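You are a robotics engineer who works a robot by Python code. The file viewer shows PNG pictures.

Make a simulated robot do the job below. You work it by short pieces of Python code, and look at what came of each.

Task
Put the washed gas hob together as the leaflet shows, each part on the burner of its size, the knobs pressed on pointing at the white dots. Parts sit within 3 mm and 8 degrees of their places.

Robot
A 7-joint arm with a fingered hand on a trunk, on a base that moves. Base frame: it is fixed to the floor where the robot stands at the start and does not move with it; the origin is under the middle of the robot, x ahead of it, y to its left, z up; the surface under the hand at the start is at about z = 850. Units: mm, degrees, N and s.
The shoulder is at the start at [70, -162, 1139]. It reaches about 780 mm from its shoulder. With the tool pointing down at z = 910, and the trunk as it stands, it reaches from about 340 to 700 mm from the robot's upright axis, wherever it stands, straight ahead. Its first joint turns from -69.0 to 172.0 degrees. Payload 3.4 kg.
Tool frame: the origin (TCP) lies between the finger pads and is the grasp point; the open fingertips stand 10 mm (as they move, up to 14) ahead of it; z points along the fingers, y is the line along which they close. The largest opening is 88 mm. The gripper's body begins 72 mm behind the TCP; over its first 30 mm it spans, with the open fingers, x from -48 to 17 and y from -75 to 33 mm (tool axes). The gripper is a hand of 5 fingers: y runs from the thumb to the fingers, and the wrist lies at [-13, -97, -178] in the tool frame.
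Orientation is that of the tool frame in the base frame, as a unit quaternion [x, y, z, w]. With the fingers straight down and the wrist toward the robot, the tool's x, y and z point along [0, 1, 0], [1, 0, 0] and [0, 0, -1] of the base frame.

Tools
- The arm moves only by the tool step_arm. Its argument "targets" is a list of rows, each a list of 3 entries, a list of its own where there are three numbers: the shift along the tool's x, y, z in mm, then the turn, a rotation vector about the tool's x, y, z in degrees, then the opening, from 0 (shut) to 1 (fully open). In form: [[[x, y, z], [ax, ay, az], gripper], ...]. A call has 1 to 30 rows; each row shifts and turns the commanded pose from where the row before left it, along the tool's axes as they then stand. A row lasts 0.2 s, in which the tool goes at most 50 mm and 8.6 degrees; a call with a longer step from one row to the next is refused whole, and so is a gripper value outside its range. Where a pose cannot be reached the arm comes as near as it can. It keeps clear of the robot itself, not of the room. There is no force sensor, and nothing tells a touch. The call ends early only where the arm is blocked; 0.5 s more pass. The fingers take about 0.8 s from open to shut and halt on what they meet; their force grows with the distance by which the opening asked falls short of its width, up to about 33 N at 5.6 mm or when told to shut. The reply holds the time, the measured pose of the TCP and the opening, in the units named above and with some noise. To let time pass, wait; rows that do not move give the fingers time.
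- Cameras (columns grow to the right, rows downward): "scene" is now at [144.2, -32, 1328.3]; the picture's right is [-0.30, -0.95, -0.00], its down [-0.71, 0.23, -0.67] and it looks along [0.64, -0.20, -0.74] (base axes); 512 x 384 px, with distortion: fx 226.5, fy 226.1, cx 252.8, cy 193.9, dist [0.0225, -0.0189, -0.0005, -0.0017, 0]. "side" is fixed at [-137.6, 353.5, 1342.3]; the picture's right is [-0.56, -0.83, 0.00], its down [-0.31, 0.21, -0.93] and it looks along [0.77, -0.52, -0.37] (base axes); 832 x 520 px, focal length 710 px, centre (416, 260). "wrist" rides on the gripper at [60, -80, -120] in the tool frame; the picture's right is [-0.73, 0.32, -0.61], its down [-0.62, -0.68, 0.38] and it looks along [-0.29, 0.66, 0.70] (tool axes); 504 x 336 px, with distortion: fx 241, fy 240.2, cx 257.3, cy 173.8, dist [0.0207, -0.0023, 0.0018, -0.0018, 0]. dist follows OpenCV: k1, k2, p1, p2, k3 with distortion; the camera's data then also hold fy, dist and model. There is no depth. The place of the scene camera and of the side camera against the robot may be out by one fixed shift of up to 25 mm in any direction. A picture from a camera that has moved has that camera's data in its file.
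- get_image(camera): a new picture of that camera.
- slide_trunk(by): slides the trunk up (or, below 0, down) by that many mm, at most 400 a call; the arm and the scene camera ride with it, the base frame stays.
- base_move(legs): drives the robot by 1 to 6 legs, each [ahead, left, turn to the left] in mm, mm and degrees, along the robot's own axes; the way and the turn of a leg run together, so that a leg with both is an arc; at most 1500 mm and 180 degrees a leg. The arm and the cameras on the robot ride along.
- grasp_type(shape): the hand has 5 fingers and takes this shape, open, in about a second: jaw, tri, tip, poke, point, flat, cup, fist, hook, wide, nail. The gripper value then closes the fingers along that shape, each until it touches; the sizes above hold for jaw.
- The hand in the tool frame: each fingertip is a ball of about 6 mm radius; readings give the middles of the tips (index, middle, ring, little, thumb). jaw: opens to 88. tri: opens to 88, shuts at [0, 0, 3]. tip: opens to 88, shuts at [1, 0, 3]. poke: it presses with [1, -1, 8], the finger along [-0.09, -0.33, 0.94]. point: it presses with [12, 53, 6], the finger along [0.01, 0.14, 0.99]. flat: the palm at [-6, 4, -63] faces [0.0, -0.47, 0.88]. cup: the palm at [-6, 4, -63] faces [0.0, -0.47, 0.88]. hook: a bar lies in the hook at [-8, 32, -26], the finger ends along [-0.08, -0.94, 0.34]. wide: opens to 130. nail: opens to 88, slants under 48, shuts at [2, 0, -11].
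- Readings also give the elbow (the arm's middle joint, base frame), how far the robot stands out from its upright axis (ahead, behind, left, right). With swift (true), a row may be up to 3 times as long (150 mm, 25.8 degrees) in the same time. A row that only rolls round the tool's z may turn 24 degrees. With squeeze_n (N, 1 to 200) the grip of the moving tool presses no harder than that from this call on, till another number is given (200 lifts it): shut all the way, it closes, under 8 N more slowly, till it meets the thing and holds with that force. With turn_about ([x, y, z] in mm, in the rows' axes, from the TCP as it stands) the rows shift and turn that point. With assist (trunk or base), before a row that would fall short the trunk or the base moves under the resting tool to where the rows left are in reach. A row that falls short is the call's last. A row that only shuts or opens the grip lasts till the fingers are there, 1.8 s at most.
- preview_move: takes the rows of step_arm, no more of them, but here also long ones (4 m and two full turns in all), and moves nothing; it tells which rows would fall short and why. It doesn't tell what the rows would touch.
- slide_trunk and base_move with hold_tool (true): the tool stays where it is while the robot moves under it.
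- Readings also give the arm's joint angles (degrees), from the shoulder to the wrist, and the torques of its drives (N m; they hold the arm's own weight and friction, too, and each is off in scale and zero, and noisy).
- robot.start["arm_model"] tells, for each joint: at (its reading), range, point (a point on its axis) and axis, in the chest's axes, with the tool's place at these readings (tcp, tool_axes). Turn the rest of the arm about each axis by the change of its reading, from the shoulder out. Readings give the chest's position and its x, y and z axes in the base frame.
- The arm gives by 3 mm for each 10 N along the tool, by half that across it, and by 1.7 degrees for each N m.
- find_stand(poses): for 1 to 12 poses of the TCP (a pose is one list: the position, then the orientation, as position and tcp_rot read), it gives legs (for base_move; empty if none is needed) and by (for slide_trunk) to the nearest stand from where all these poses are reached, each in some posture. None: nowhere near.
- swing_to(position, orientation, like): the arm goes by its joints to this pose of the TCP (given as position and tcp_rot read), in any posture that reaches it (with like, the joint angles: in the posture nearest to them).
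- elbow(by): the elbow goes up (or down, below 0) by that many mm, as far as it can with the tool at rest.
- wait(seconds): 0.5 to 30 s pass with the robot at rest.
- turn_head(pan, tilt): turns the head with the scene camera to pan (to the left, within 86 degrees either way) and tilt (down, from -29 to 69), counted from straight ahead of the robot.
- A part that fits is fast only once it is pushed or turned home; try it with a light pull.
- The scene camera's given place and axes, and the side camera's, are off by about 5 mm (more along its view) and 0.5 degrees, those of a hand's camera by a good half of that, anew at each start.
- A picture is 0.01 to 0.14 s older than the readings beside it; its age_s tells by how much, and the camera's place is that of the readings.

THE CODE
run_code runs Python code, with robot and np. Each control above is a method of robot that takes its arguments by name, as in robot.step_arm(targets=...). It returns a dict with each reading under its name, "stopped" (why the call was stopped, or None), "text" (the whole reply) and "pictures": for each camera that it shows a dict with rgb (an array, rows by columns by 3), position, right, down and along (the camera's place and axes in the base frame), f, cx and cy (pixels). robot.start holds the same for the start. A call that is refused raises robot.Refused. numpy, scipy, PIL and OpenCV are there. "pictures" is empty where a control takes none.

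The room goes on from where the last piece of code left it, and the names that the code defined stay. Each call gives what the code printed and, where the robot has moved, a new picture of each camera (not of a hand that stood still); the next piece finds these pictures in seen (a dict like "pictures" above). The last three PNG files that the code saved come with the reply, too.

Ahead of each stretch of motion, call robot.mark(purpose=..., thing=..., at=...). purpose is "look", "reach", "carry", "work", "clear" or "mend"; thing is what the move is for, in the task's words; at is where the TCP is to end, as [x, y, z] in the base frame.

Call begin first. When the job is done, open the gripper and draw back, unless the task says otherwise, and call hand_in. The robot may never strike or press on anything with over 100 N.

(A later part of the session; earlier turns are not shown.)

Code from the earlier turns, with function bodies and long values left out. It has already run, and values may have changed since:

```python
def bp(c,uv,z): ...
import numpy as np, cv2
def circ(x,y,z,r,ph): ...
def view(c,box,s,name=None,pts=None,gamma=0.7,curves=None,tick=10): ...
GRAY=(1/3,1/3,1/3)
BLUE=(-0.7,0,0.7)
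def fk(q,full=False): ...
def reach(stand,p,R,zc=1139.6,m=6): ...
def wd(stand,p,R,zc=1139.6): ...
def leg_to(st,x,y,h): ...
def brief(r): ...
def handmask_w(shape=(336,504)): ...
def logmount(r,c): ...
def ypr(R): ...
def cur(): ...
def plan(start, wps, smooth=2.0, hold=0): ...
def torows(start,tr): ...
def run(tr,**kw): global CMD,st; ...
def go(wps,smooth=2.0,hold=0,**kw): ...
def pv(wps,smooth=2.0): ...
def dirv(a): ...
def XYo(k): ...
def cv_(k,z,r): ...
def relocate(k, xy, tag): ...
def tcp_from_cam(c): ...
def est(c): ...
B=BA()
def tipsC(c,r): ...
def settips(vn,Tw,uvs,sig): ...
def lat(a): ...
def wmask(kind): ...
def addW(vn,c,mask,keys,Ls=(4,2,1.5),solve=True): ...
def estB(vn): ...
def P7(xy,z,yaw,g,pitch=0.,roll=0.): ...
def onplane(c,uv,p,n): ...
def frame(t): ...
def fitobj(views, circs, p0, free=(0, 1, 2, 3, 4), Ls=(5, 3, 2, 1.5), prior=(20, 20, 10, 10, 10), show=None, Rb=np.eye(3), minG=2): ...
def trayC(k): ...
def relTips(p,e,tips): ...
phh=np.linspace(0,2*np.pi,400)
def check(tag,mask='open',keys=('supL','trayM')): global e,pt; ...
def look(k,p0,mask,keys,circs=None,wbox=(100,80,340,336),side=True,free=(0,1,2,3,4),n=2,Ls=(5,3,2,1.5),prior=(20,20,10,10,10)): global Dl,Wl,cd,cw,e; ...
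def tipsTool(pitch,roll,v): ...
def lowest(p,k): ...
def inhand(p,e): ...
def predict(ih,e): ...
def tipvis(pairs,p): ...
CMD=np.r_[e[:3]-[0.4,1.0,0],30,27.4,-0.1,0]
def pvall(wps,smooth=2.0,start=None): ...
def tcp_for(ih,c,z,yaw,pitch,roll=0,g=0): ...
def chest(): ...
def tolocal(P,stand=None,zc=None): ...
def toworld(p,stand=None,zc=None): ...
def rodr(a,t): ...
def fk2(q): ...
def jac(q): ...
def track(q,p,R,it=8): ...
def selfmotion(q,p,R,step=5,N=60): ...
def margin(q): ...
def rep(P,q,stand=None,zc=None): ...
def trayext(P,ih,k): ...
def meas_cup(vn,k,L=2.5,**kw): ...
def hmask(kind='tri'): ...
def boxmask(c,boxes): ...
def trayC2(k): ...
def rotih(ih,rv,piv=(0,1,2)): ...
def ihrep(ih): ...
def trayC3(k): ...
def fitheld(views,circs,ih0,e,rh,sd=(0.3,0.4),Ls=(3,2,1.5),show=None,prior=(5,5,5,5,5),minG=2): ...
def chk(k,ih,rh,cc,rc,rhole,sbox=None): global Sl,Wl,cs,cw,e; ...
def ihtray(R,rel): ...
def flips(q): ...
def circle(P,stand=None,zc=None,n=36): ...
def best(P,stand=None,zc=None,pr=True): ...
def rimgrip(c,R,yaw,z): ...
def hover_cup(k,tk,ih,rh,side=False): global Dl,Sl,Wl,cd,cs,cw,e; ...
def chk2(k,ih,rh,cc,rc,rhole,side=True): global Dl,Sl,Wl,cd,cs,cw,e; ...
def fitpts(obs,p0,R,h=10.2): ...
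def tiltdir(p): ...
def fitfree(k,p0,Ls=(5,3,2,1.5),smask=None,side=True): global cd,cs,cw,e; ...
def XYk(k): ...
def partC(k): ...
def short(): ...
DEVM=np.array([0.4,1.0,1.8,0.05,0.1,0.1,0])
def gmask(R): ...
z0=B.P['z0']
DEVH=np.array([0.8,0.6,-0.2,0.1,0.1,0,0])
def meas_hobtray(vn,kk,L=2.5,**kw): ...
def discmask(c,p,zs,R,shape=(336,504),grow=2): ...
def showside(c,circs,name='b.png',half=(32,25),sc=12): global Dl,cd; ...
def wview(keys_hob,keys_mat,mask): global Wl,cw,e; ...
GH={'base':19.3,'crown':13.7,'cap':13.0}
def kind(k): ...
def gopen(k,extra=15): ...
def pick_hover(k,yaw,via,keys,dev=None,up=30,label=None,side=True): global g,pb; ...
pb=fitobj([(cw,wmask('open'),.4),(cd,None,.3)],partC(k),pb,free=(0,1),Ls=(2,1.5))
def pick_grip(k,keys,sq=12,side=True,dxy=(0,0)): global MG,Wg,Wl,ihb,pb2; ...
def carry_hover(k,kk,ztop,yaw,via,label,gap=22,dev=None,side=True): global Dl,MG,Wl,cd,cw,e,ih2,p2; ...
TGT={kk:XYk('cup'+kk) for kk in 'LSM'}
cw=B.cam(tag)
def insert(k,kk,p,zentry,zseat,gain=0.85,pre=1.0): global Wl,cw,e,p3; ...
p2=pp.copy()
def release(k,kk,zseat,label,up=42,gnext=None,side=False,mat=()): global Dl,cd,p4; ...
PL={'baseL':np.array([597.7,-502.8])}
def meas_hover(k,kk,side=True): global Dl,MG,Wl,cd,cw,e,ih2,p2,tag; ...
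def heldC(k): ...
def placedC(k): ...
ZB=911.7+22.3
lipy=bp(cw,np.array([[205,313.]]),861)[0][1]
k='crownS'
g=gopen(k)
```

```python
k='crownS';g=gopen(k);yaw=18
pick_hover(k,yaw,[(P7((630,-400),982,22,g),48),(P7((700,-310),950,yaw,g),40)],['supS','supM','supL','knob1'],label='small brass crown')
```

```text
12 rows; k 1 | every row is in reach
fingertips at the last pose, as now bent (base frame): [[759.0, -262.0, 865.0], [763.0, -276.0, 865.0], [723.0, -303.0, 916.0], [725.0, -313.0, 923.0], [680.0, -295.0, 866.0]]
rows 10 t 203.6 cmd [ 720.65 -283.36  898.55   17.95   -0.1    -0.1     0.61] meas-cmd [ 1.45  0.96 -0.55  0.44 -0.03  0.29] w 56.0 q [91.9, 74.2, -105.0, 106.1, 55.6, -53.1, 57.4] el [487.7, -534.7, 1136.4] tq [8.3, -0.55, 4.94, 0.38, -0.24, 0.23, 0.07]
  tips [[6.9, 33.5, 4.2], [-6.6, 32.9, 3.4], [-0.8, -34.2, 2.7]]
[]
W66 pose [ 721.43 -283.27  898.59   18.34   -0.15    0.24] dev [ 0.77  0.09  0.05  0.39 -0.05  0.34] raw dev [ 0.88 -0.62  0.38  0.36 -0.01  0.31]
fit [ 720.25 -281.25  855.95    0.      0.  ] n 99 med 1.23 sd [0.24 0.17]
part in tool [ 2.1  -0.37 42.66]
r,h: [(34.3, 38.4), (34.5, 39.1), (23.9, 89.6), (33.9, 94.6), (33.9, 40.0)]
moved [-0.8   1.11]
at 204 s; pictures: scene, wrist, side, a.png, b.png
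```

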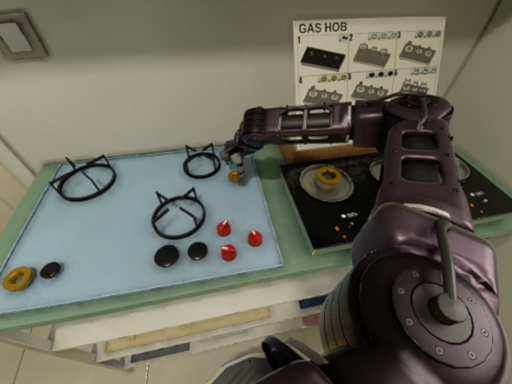

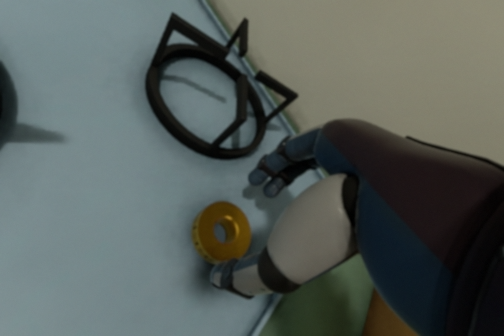

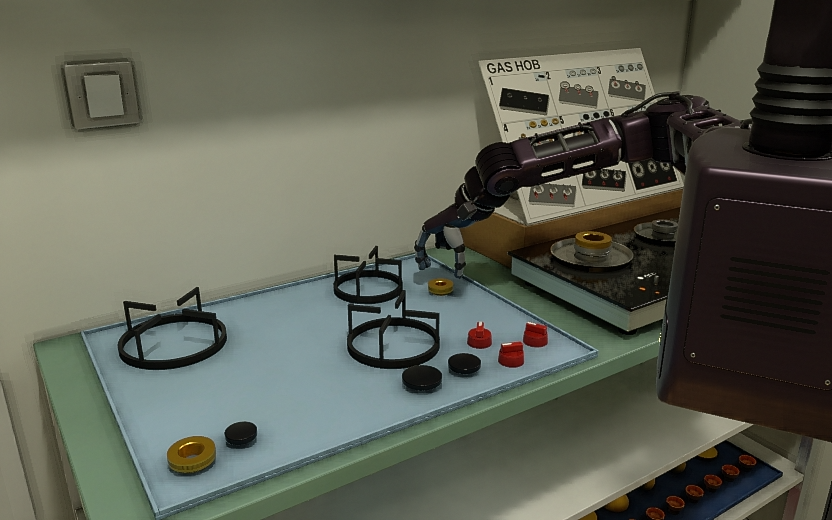

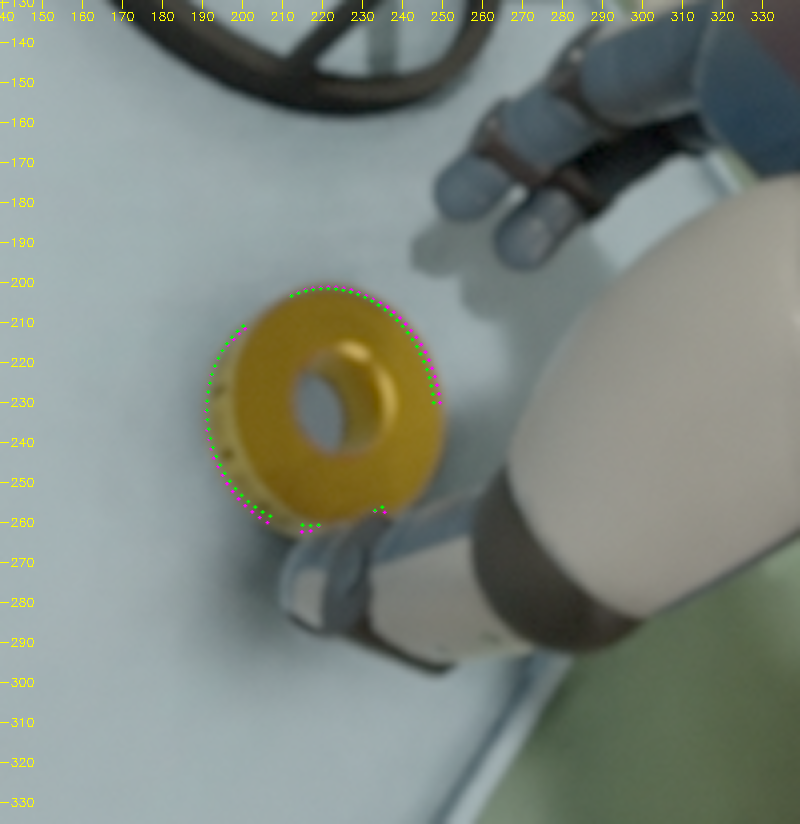

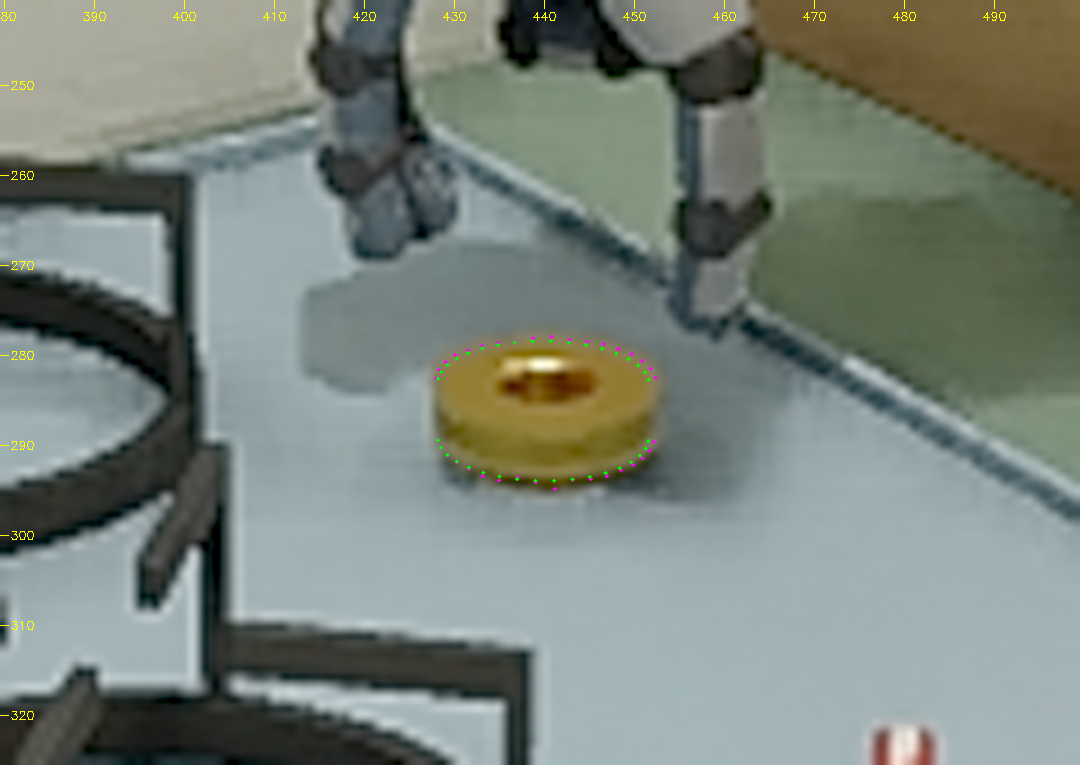

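```python
B.P['crownS.R']=20.4
pb=look(k,pb,'open',['supS','supM','supL','knob1'],circs=partC(k),free=(0,1),wbox=(140,130,340,336),Ls=(4,2,1.5),side=True)
ok=pick_grip(k,['supS','supM','supL','knob1']);print(ok)
```

```text
W67 pose [ 721.42 -283.34  898.62   18.34   -0.14    0.23] dev [ 0.77  0.02  0.07  0.39 -0.04  0.33] raw dev [ 0.88 -0.62  0.38  0.36 -0.01  0.31]
fit [ 720.45 -282.4   855.95    0.      0.  ] n 112 med 0.36 sd [0.11 0.14]
part in tool [ 1.02 -0.52 42.67]
r,h: [(34.6, 38.4), (34.4, 39.2), (22.8, 89.6), (32.8, 94.7), (33.6, 40.1)]
rows 6 t 206.6 cmd [ 719.68 -282.43  870.28   17.61    0.04   -0.33    0.  ] meas-cmd [1.42 2.33 0.92 0.05 0.12 0.31] w 34.9 q [87.8, 73.0, -105.7, 105.2, 50.4, -50.2, 62.1] el [496.1, -530.0, 1128.8] tq [8.98, -0.36, 4.87, 0.25, -0.27, 0.2, 0.07]
  tips [[7.2, 22.0, 4.1], [-6.7, 23.0, 3.5], [1.2, -25.8, 2.1]]
W68 pose [ 720.47 -281.66  871.34   17.85    0.23    0.02] dev [0.79 0.77 1.06 0.24 0.18 0.35] raw dev [0.52 0.03 1.36 0.21 0.19 0.33]
fit [ 718.73 -282.07  855.95    0.      0.  ] n 68 med 0.67 sd [0.24 0.18]
part in tool [ 0.13 -1.84 15.39]
r,h: [(24.8, 11.4), (25.7, 12.0), (22.2, 67.0), (30.3, 71.3), (24.0, 13.2)]
in hand [ 0.1 -1.8 15.4] |v| 15.5 rel pitch 0.2 rel roll 0.0 TCP r,h 1.8 15.4
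True
at 207 s; pictures: scene, wrist, side, a.png, b.png
```

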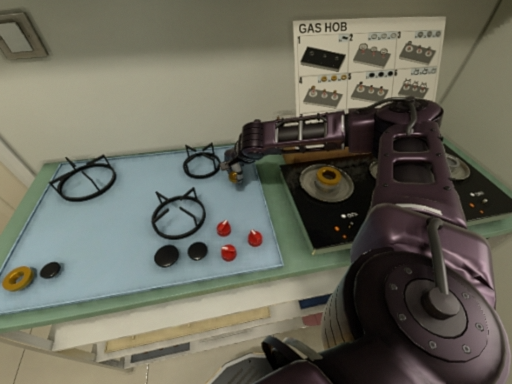

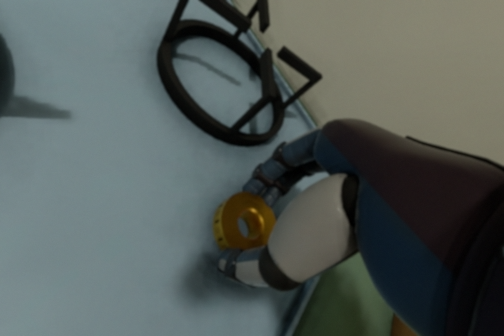

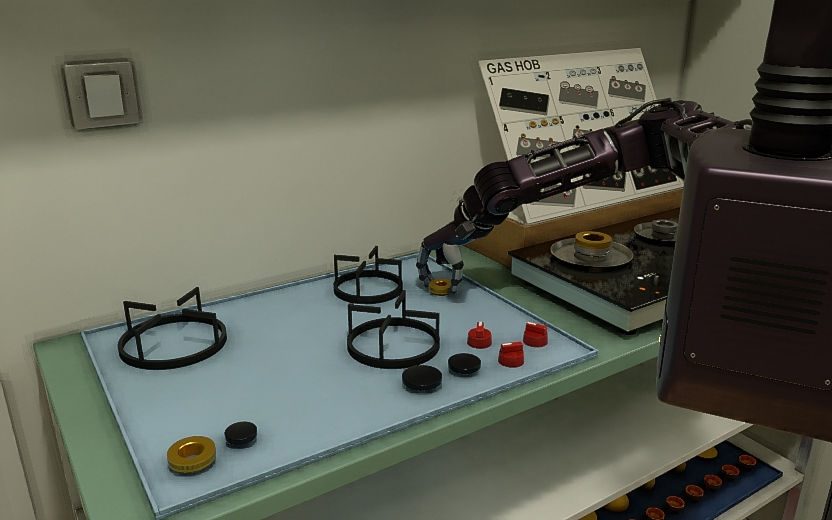

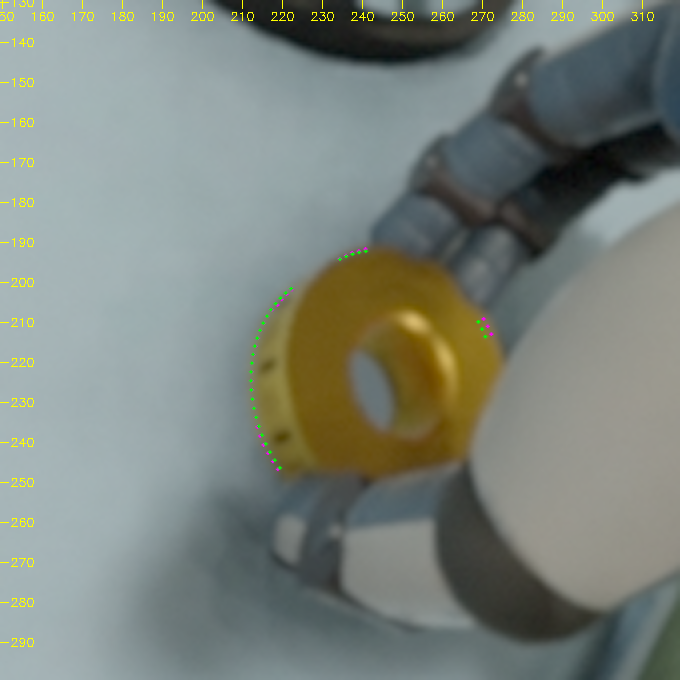

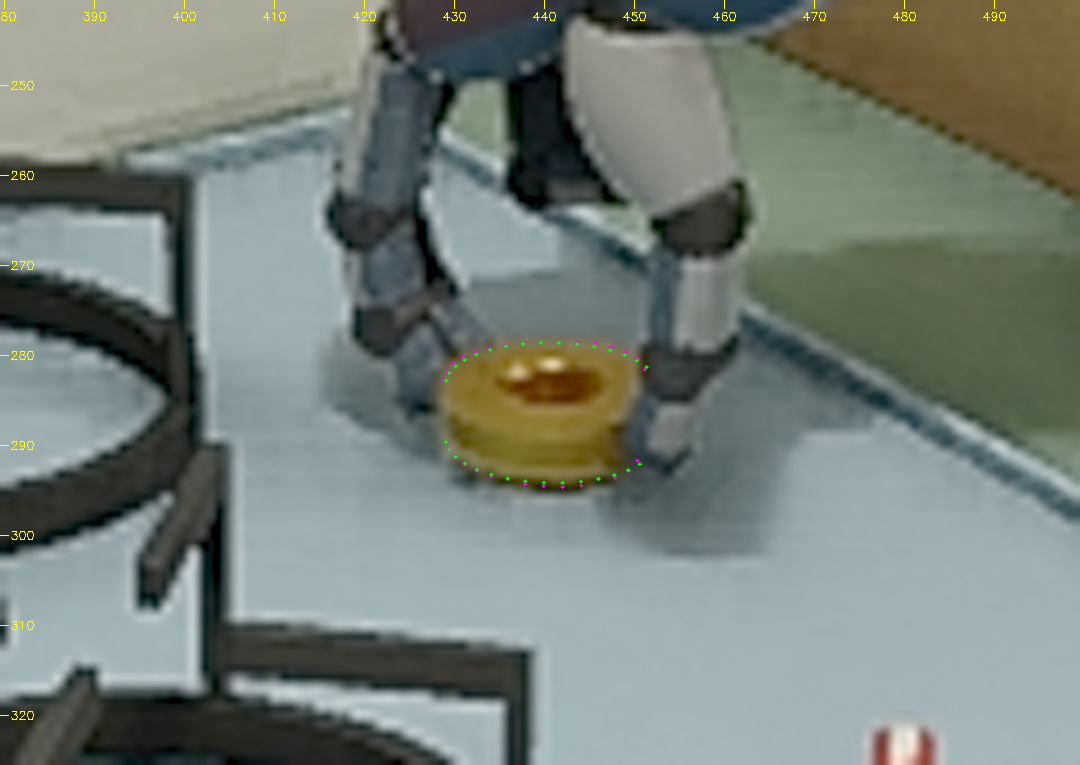

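```python
U=CMD.copy();U[2]=925;U[0]-=6
carry_hover(k,'S',ZB,8,[(U,24),(P7((630,-375),983,22,0),45),(P7((590,-590),982,10,0),45)],'small brass crown')
```

```text
19 rows; k 1 | every row is in reach
fingertips at the last pose, as now bent (base frame): [[618.0, -673.0, 936.0], [621.0, -686.0, 937.0], [594.0, -704.0, 991.0], [595.0, -713.0, 996.0], [571.0, -685.0, 938.0]]
rows 17 t 210.9 cmd [ 596.23 -684.11  971.59    7.9    -0.1     0.      0.  ] meas-cmd [ 0.37  0.51  0.51  0.13 -0.06  0.01] w 34.3 q [103.2, 125.4, -89.5, 89.1, 92.0, -65.4, -16.4] el [253.7, -645.4, 1105.6] tq [-2.12, -4.6, 5.18, 1.06, 0.17, 0.59, 0.1]
  tips [[6.9, 21.4, 2.5], [-8.0, 22.3, 3.3], [0.1, -26.2, 1.1]]
[]
trayS.x=595.7(0.4) trayS.y=-683.1(0.3) trayS.R=50.9(0.0) trayS.r=19.4(0.0) cupS.x=594.8(0.3) cupS.y=-682.9(0.3) cupS.R=19.5(0.1) cupS.r=13.3(0.1)
H69 dev [ 0.23 -1.28 -0.47  0.03  0.03  0.08] raw [ 0.31 -1.1  -0.88  0.04  0.03  0.09]
fit [ 594.89 -686.1   955.53    0.02    0.31] n 36 med 0.62 sd [0.26 0.19]
in hand [-0.5 -1.6 15.6] |v| 15.7 rel pitch 0.2 rel roll 0.0 TCP r,h 1.7 15.6
part-target [-0.3  -2.46]
at 211 s; pictures: scene, wrist, side, c.png, a.png
```

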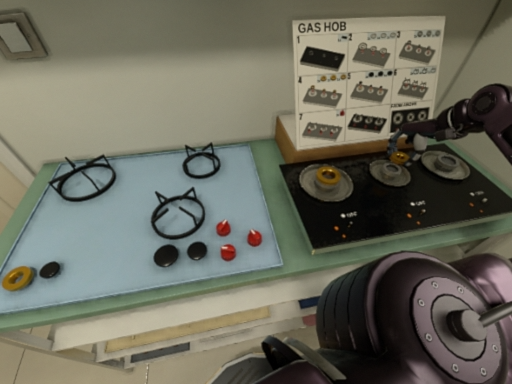

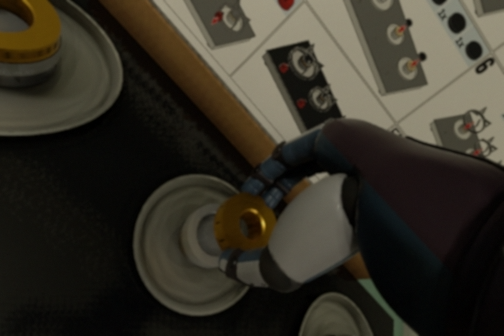

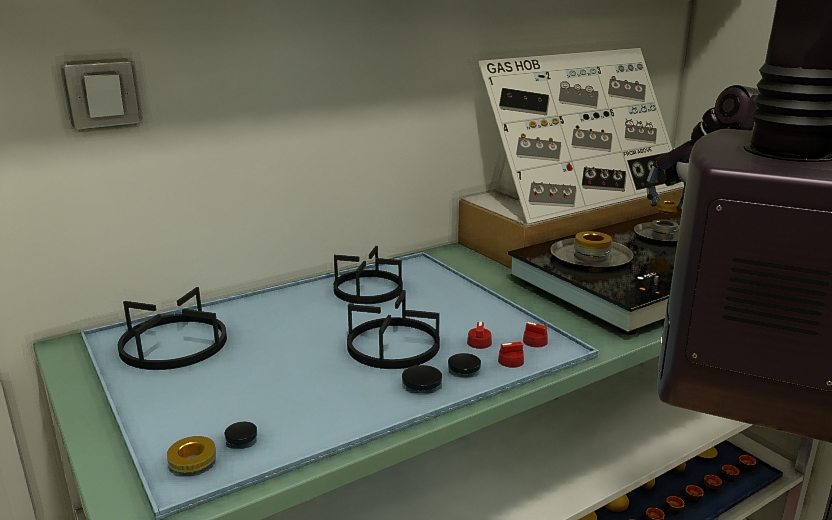

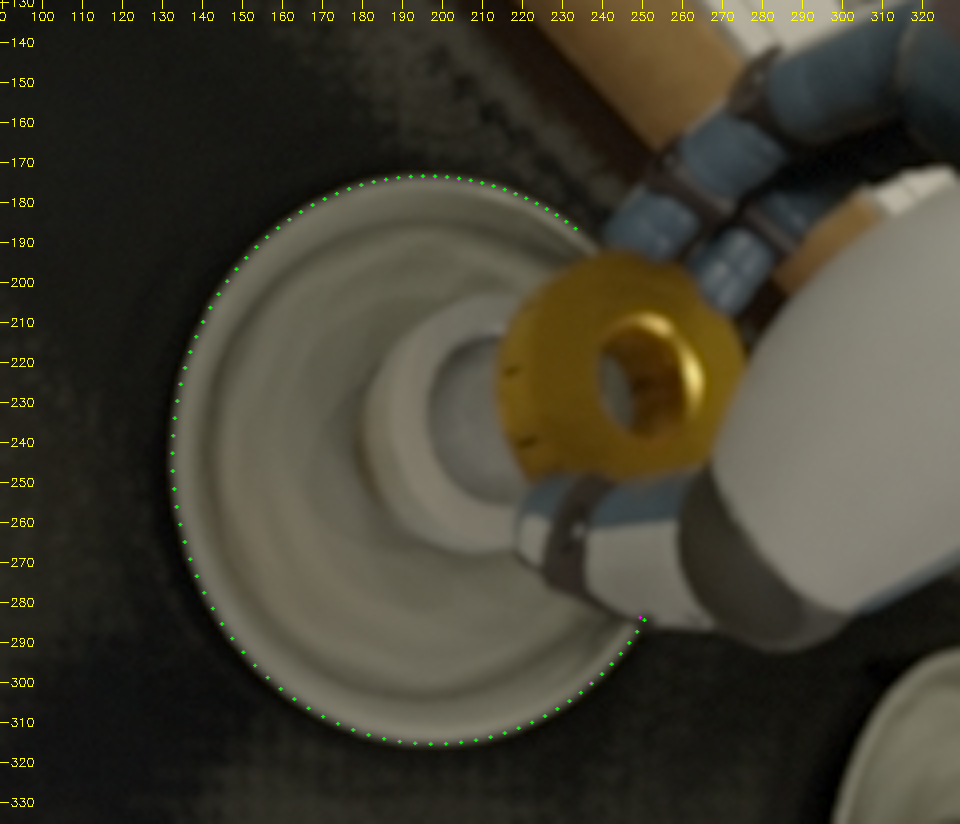

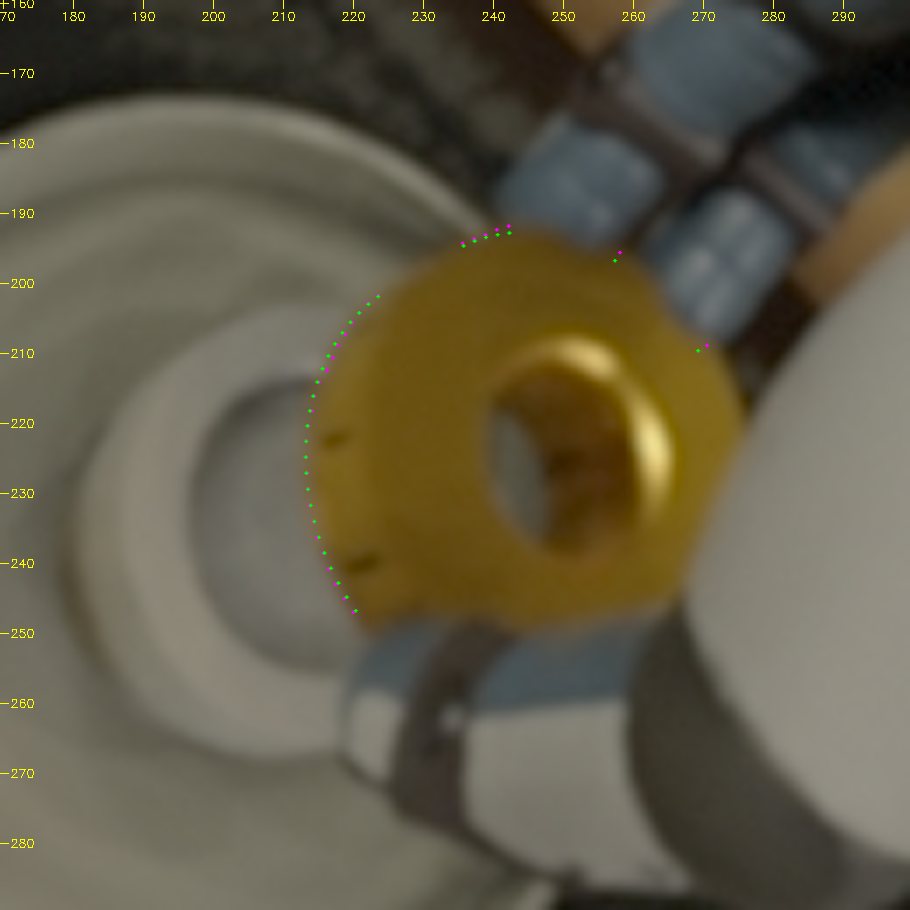

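```python
insert(k,'S',p2,ZB,ZB-5.1)
```

```text
rows 6 t 212.4 cmd [ 596.49 -682.01  943.95    7.9    -0.1     0.      0.  ] meas-cmd [ 0.71  0.31 -0.35  0.13 -0.06  0.01] w 34.3 q [106.2, 126.1, -95.5, 89.5, 90.4, -61.9, -16.8] el [247.0, -642.9, 1093.1] tq [-1.22, -4.21, 5.09, 0.75, 0.16, 0.63, 0.04]
  tips [[6.9, 21.4, 2.5], [-8.0, 22.3, 3.3], [0.1, -26.2, 1.1]]
dev change [ 0.82  1.03  0.58  0.07  0.04 -0.02] torque change [ 0.9   0.39 -0.09 -0.31 -0.01  0.04 -0.06]
fit [ 595.83 -682.92  928.48    0.01    0.26] n 36 med 0.41 sd [0.24 0.15]
in hand [-0.4 -1.8 15.6] |v| 15.7 rel pitch 0.2 rel roll 0.0 TCP r,h 1.8 15.6
part-target [0.64 0.71] above seat -0.4
at 212 s; pictures: scene, wrist, side, a.png
```

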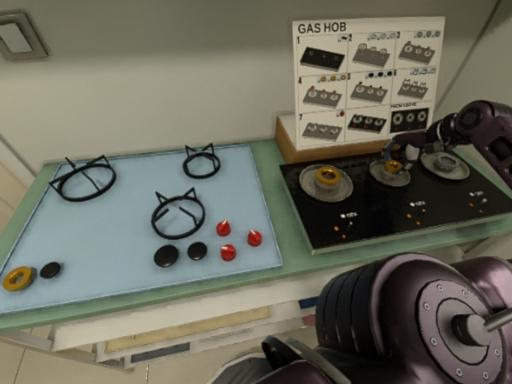

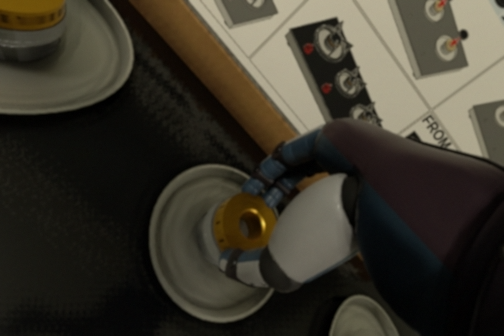

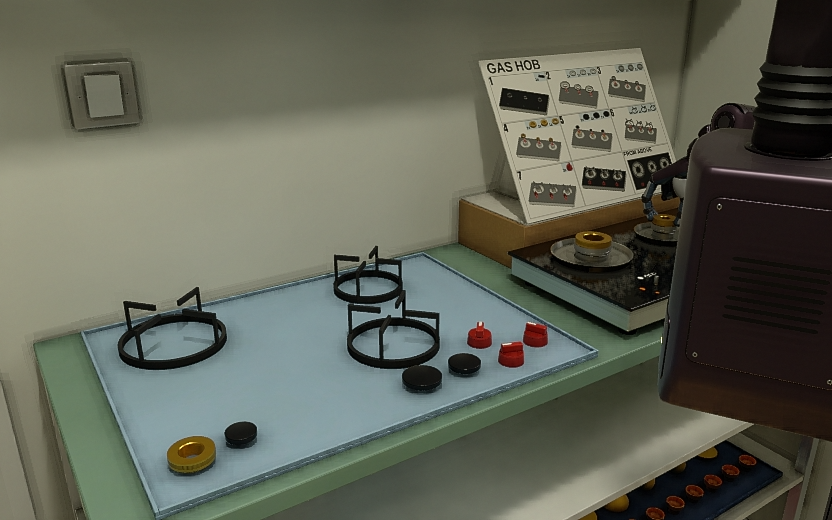

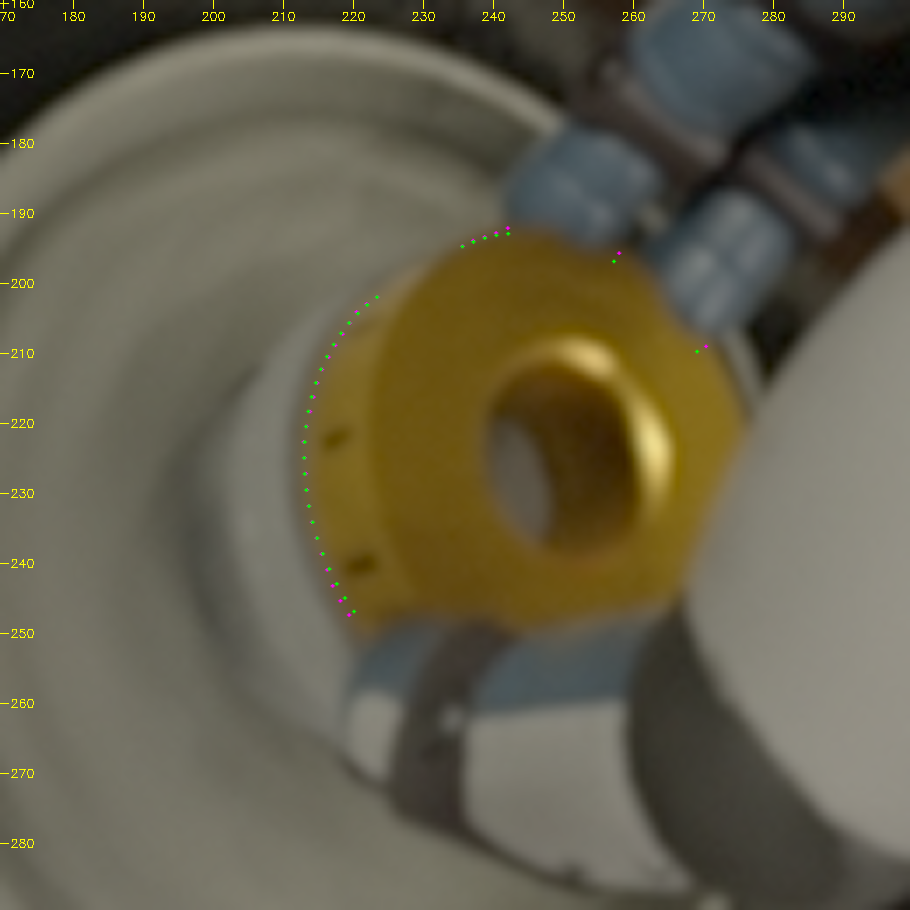

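```python
PL['crownS']=release(k,'S',ZB-5.1,'small brass crown',side=True)[:2]
k='crownM';g=gopen(k);yaw=48
pick_hover(k,yaw,[(P7((612,-400),985,28,g),48),(P7((585,-150),968,40,g),48),(P7((525,150),925,yaw,g),48)],['supS','supM','supL','capS'],label='medium brass crown')
```

```text
rows 6 t 214.8 cmd [ 596.49 -682.01  986.95    7.9    -0.1     0.      0.61] meas-cmd [ 1.81  1.41  0.45  0.13 -0.06  0.01] w 54.2 q [102.9, 124.7, -86.8, 89.6, 91.6, -67.8, -15.1] el [253.0, -648.7, 1111.1] tq [-1.85, -3.15, 4.74, 0.99, 0.25, 0.37, 0.03]
  tips [[7.2, 33.8, 3.0], [-8.4, 33.5, 3.6], [-0.6, -33.8, 2.6]]
H71 dev [1.46 0.65 0.3  0.06 0.08 0.07] raw [1.34 2.05 0.62 0.08 0.1  0.12]
fit [ 595.29 -682.54  929.54    0.      0.  ] n 96 med 0.87 sd [0.37 0.22 0.41]
placed-target [0.1  1.09] z-seat 0.6
fit [ 595.97 -682.68  928.9     0.      0.  ] n 88 med 0.6 sd [0.27 0.21]
at seat height [0.77 0.95]
24 rows; k 1 | every row is in reach
fingertips at the last pose, as now bent (base frame): [[529.0, 230.0, 867.0], [540.0, 220.0, 867.0], [524.0, 183.0, 917.0], [530.0, 176.0, 922.0], [490.0, 176.0, 867.0]]
rows 23 t 220.6 cmd [512.34 199.64 898.55  47.95  -0.1   -0.1    0.73] meas-cmd [ 0.16  2.56  2.05  0.11  0.29 -0.07] w 64.3 q [83.5, -5.0, -92.9, 67.0, 52.2, -65.4, 62.7] el [483.7, -139.7, 1102.5] tq [13.59, -0.94, 4.09, 0.56, -0.27, 0.17, 0.07]
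  tips [[7.6, 37.2, 2.5], [-7.6, 38.1, 3.1], [0.2, -38.4, 2.7]]
[]
W72 pose [512.88 201.75 899.99  48.17   0.23  -0.07] dev [0.54 2.11 1.44 0.22 0.33 0.03] raw dev [0.54 2.1  1.44 0.21 0.33 0.03]
fit [512.79 200.97 855.95   0.     0.  ] n 143 med 0.56 sd [0.11 0.12]
part in tool [-0.4  -0.82 44.04]
r,h: [(38.7, 41.7), (39.4, 41.1), (22.0, 91.2), (30.4, 96.5), (37.8, 41.2)]
moved [0.05 0.33]
at 221 s; pictures: scene, wrist, side, c.png, a.png, b.png
```

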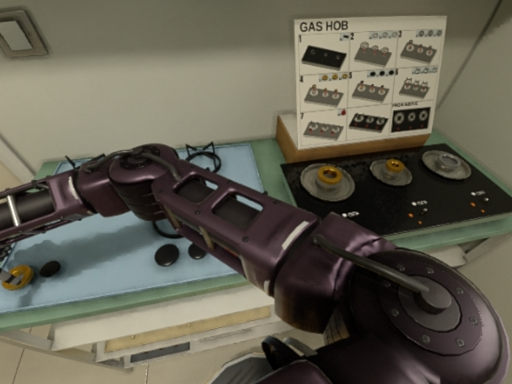

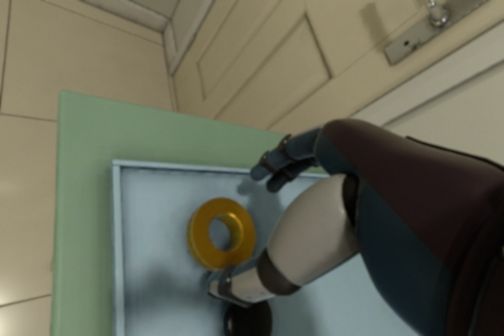

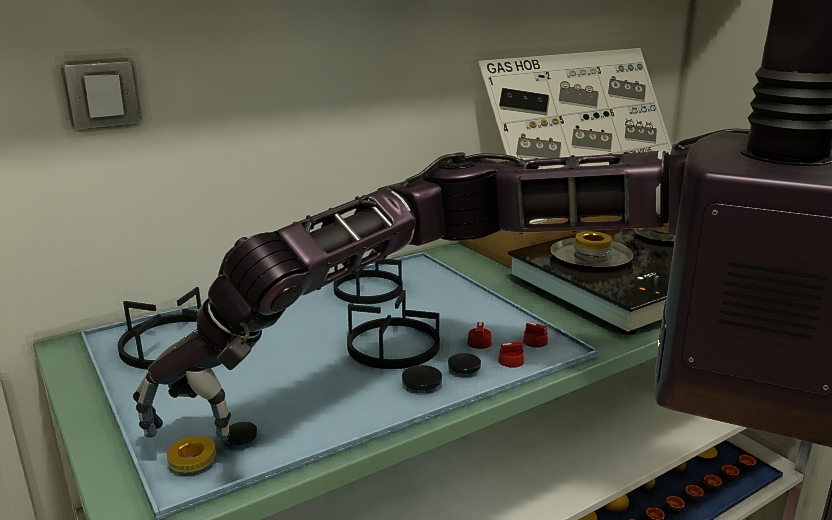

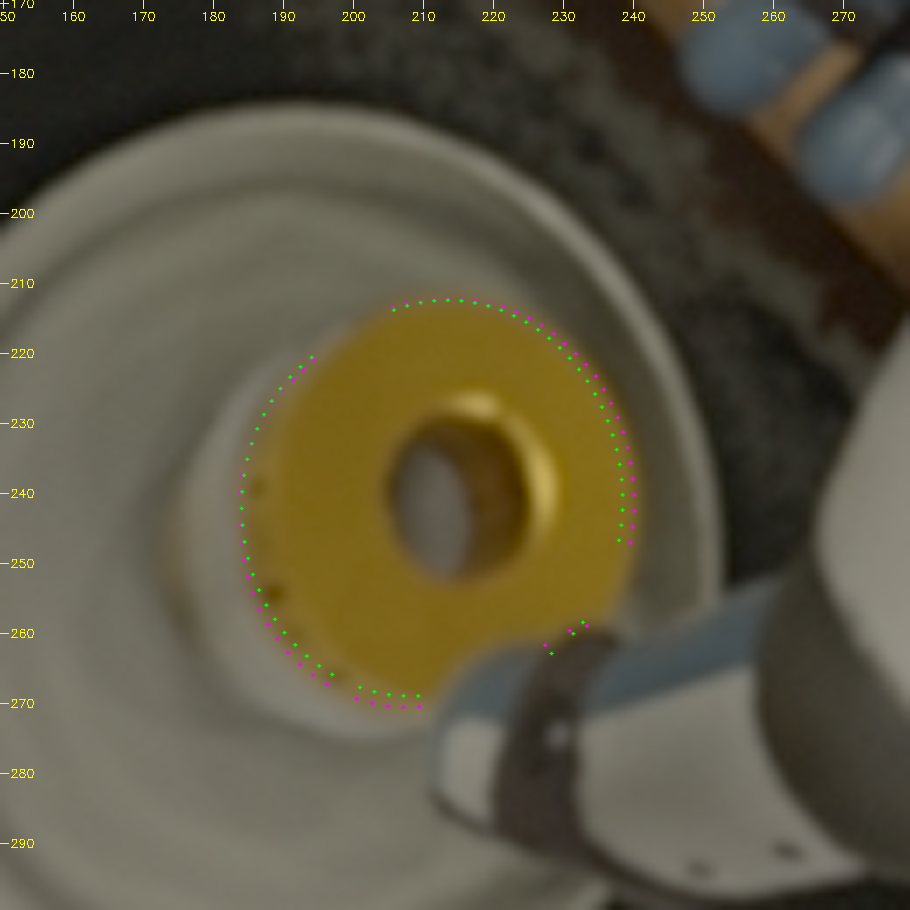

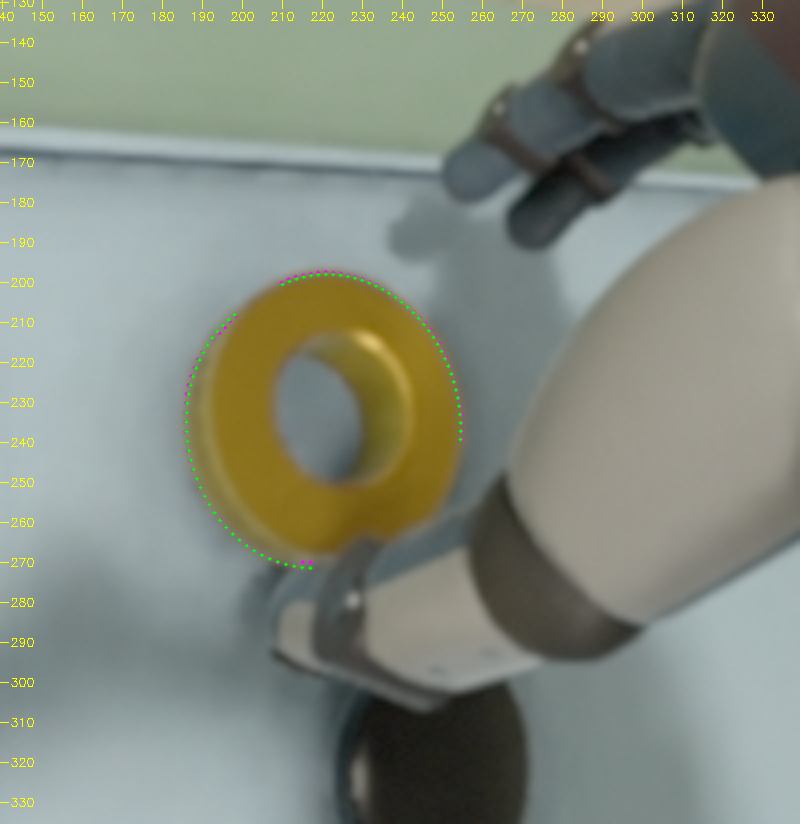

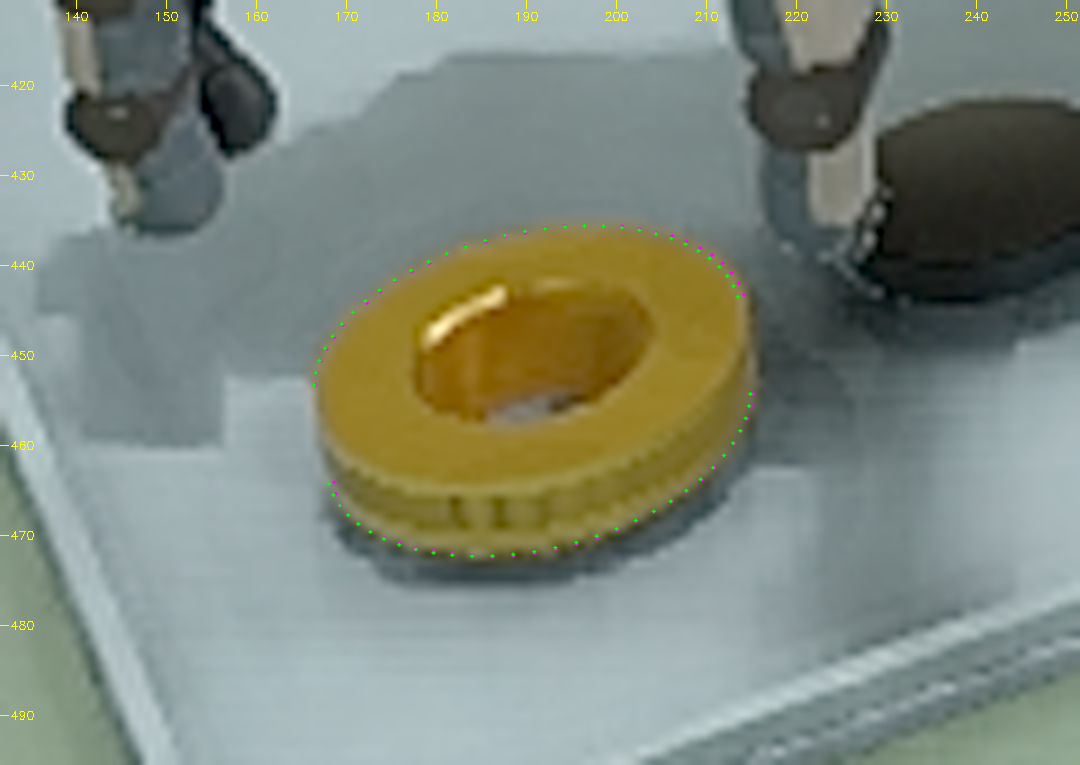

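```python
print([bp(cw,u,861) for u in [(200,169),(245,171),(300,174)]])
```

```text
[array([[507.78, 252.93, 861.  ]]), array([[551.7 , 252.12, 861.  ]]), array([[627.93, 250.08, 861.  ]])]
at 221 s; pictures: none, as the robot has not moved
```

```python
ok=pick_grip(k,['supS','supM','supL','capS']);print(ok)
```

```text
rows 6 t 223.2 cmd [512.25 198.85 868.91  47.78  -0.33  -0.03   0.  ] meas-cmd [-1.75  2.75  1.59  0.13  0.11 -0.05] w 43.2 q [80.3, -5.4, -94.1, 65.4, 49.7, -63.4, 63.4] el [478.4, -139.0, 1083.7] tq [13.95, -1.97, 4.28, 0.59, -0.24, 0.21, 0.06]
  tips [[6.6, 27.0, 2.8], [-8.7, 27.8, 3.0], [-0.3, -29.6, 1.8]]
W73 pose [512.26 200.05 871.12  47.83  -0.12  -0.  ] dev [0.01 1.2  2.21 0.05 0.21 0.03] raw dev [-0.15  0.6   2.11  0.03  0.19  0.02]
fit [511.74 199.83 855.95   0.     0.  ] n 108 med 0.4 sd [0.1  0.14]
part in tool [ 0.24 -0.48 15.17]
r,h: [(28.2, 12.3), (29.7, 12.1), (22.1, 65.5), (30.8, 70.2), (29.1, 13.4)]
in hand [ 0.2 -0.5 15.2] |v| 15.2 rel pitch -0.1 rel roll -0.0 TCP r,h 0.6 15.2
True
at 223 s; pictures: scene, wrist, side, a.png, b.png
```

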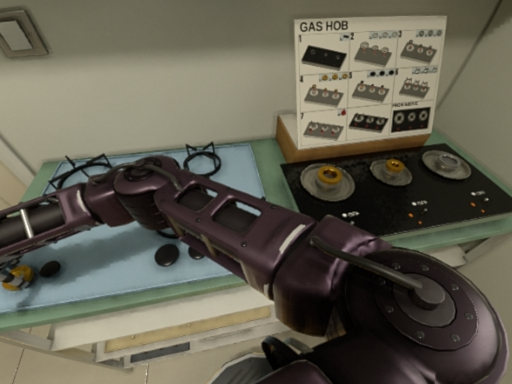

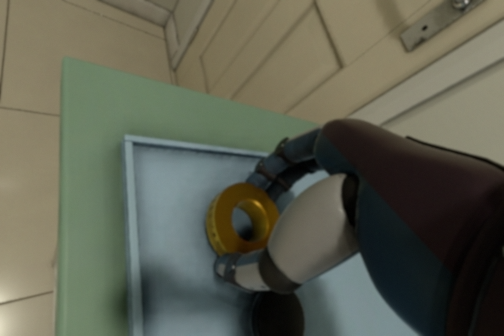

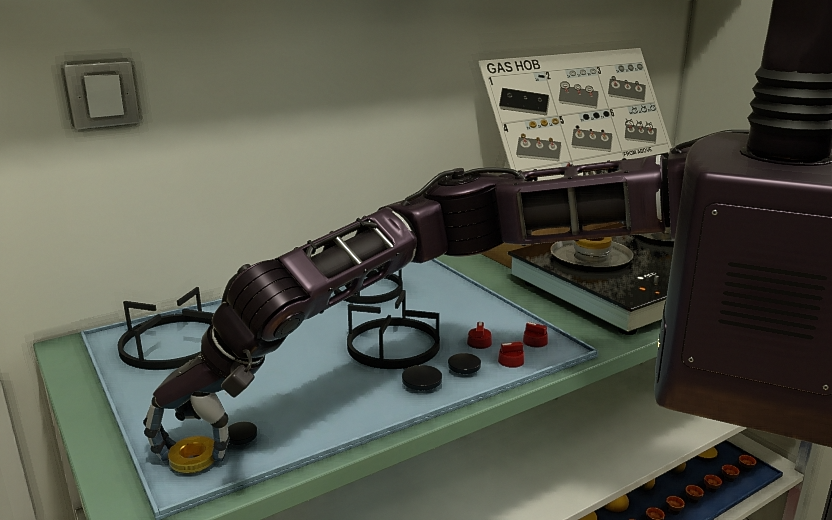

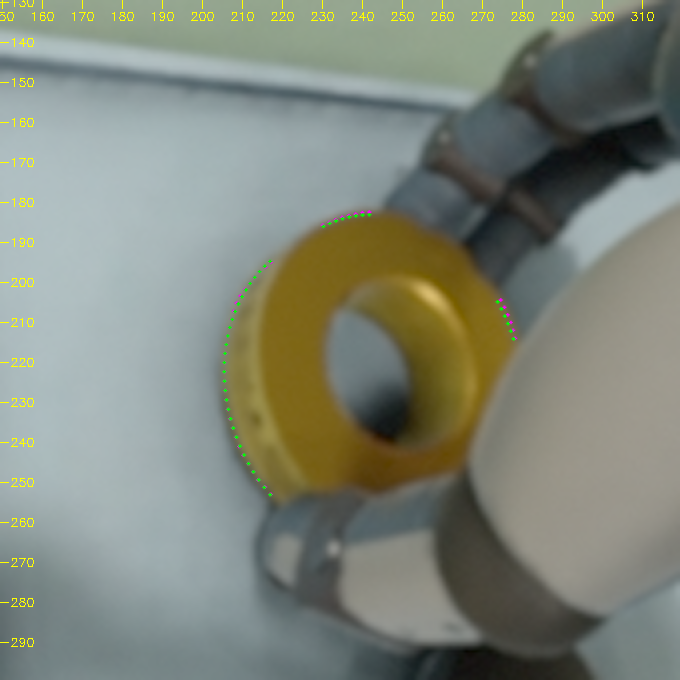

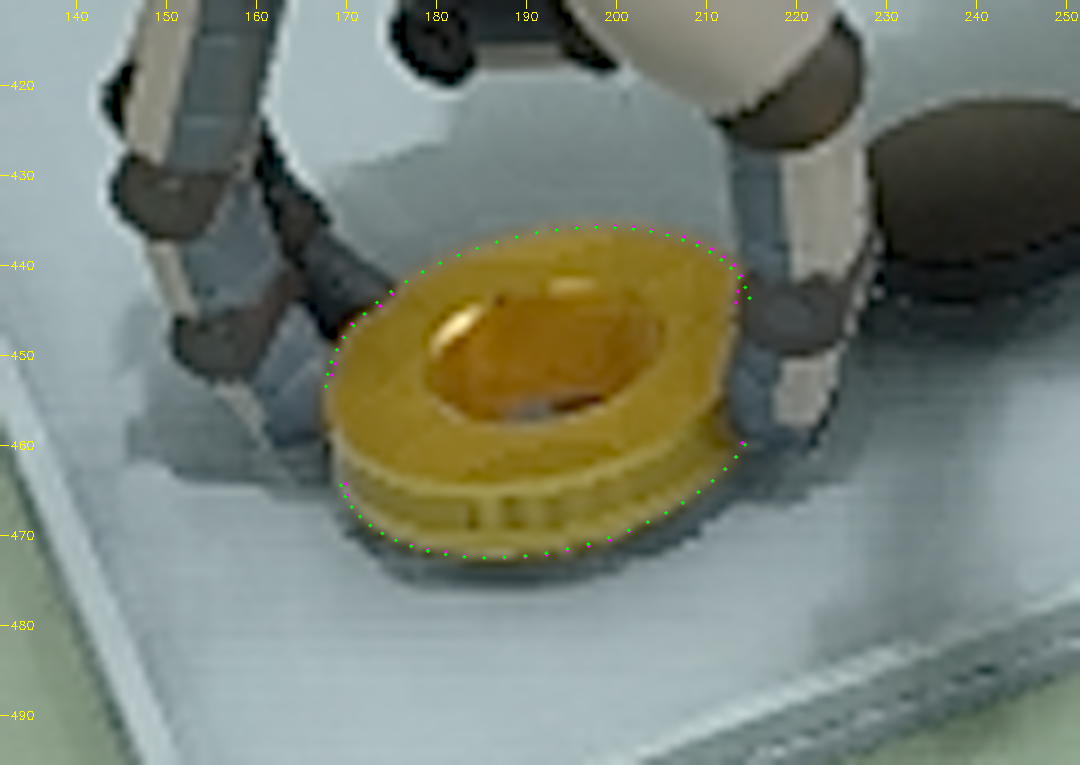

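```python
U=CMD.copy();U[2]=915;U[1]-=5
carry_hover(k,'M',ZB,-25,[(U,24),(P7((545,60),960,45,0),48),(P7((592,-180),972,40,0),48),(P7((612,-400),984,28,0),48),(P7((585,-600),984,5,0),48),(P7((590,-800),980,-21,0),45)],'medium brass crown',side=False)
```

```text
30 rows; k 1 | every row is in reach
fingertips at the last pose, as now bent (base frame): [[619.0, -858.0, 937.0], [613.0, -872.0, 937.0], [578.0, -870.0, 990.0], [573.0, -878.0, 995.0], [566.0, -841.0, 938.0]]
rows 29 t 230.0 cmd [ 590.71 -854.73  971.37  -25.1    -0.1     0.      0.  ] meas-cmd [ 1.09  2.73  0.33  0.29 -0.09  0.12] w 42.1 q [103.9, 114.3, -85.3, 48.5, 82.4, -63.1, -14.0] el [308.9, -642.8, 1119.3] tq [-1.87, -4.36, 3.75, 1.63, 0.19, 0.6, 0.12]
  tips [[6.6, 27.0, 2.8], [-8.3, 25.7, 3.2], [0.2, -28.3, 3.3]]
[]
trayM.x=592.4(0.4) trayM.y=-853.8(0.4) trayM.R=59.0(0.0) trayM.r=23.5(0.0) cupM.x=591.4(0.4) cupM.y=-853.1(0.4) cupM.R=23.9(0.2) cupM.r=17.4(0.1)
H74 dev [-0.48 -0.1   1.23  0.29 -0.16  0.11] raw [-0.36 -0.85  1.72  0.28 -0.13  0.08]
fit [ 590.6  -853.9   957.23    0.16    0.08] n 50 med 0.31 sd [0.16 0.11]
in hand [ 1.   0.  15.4] |v| 15.4 rel pitch -0.1 rel roll -0.0 TCP r,h 1.0 15.4
part-target [-0.57 -0.18]
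at 230 s; pictures: scene, wrist, side, c.png, a.png
```

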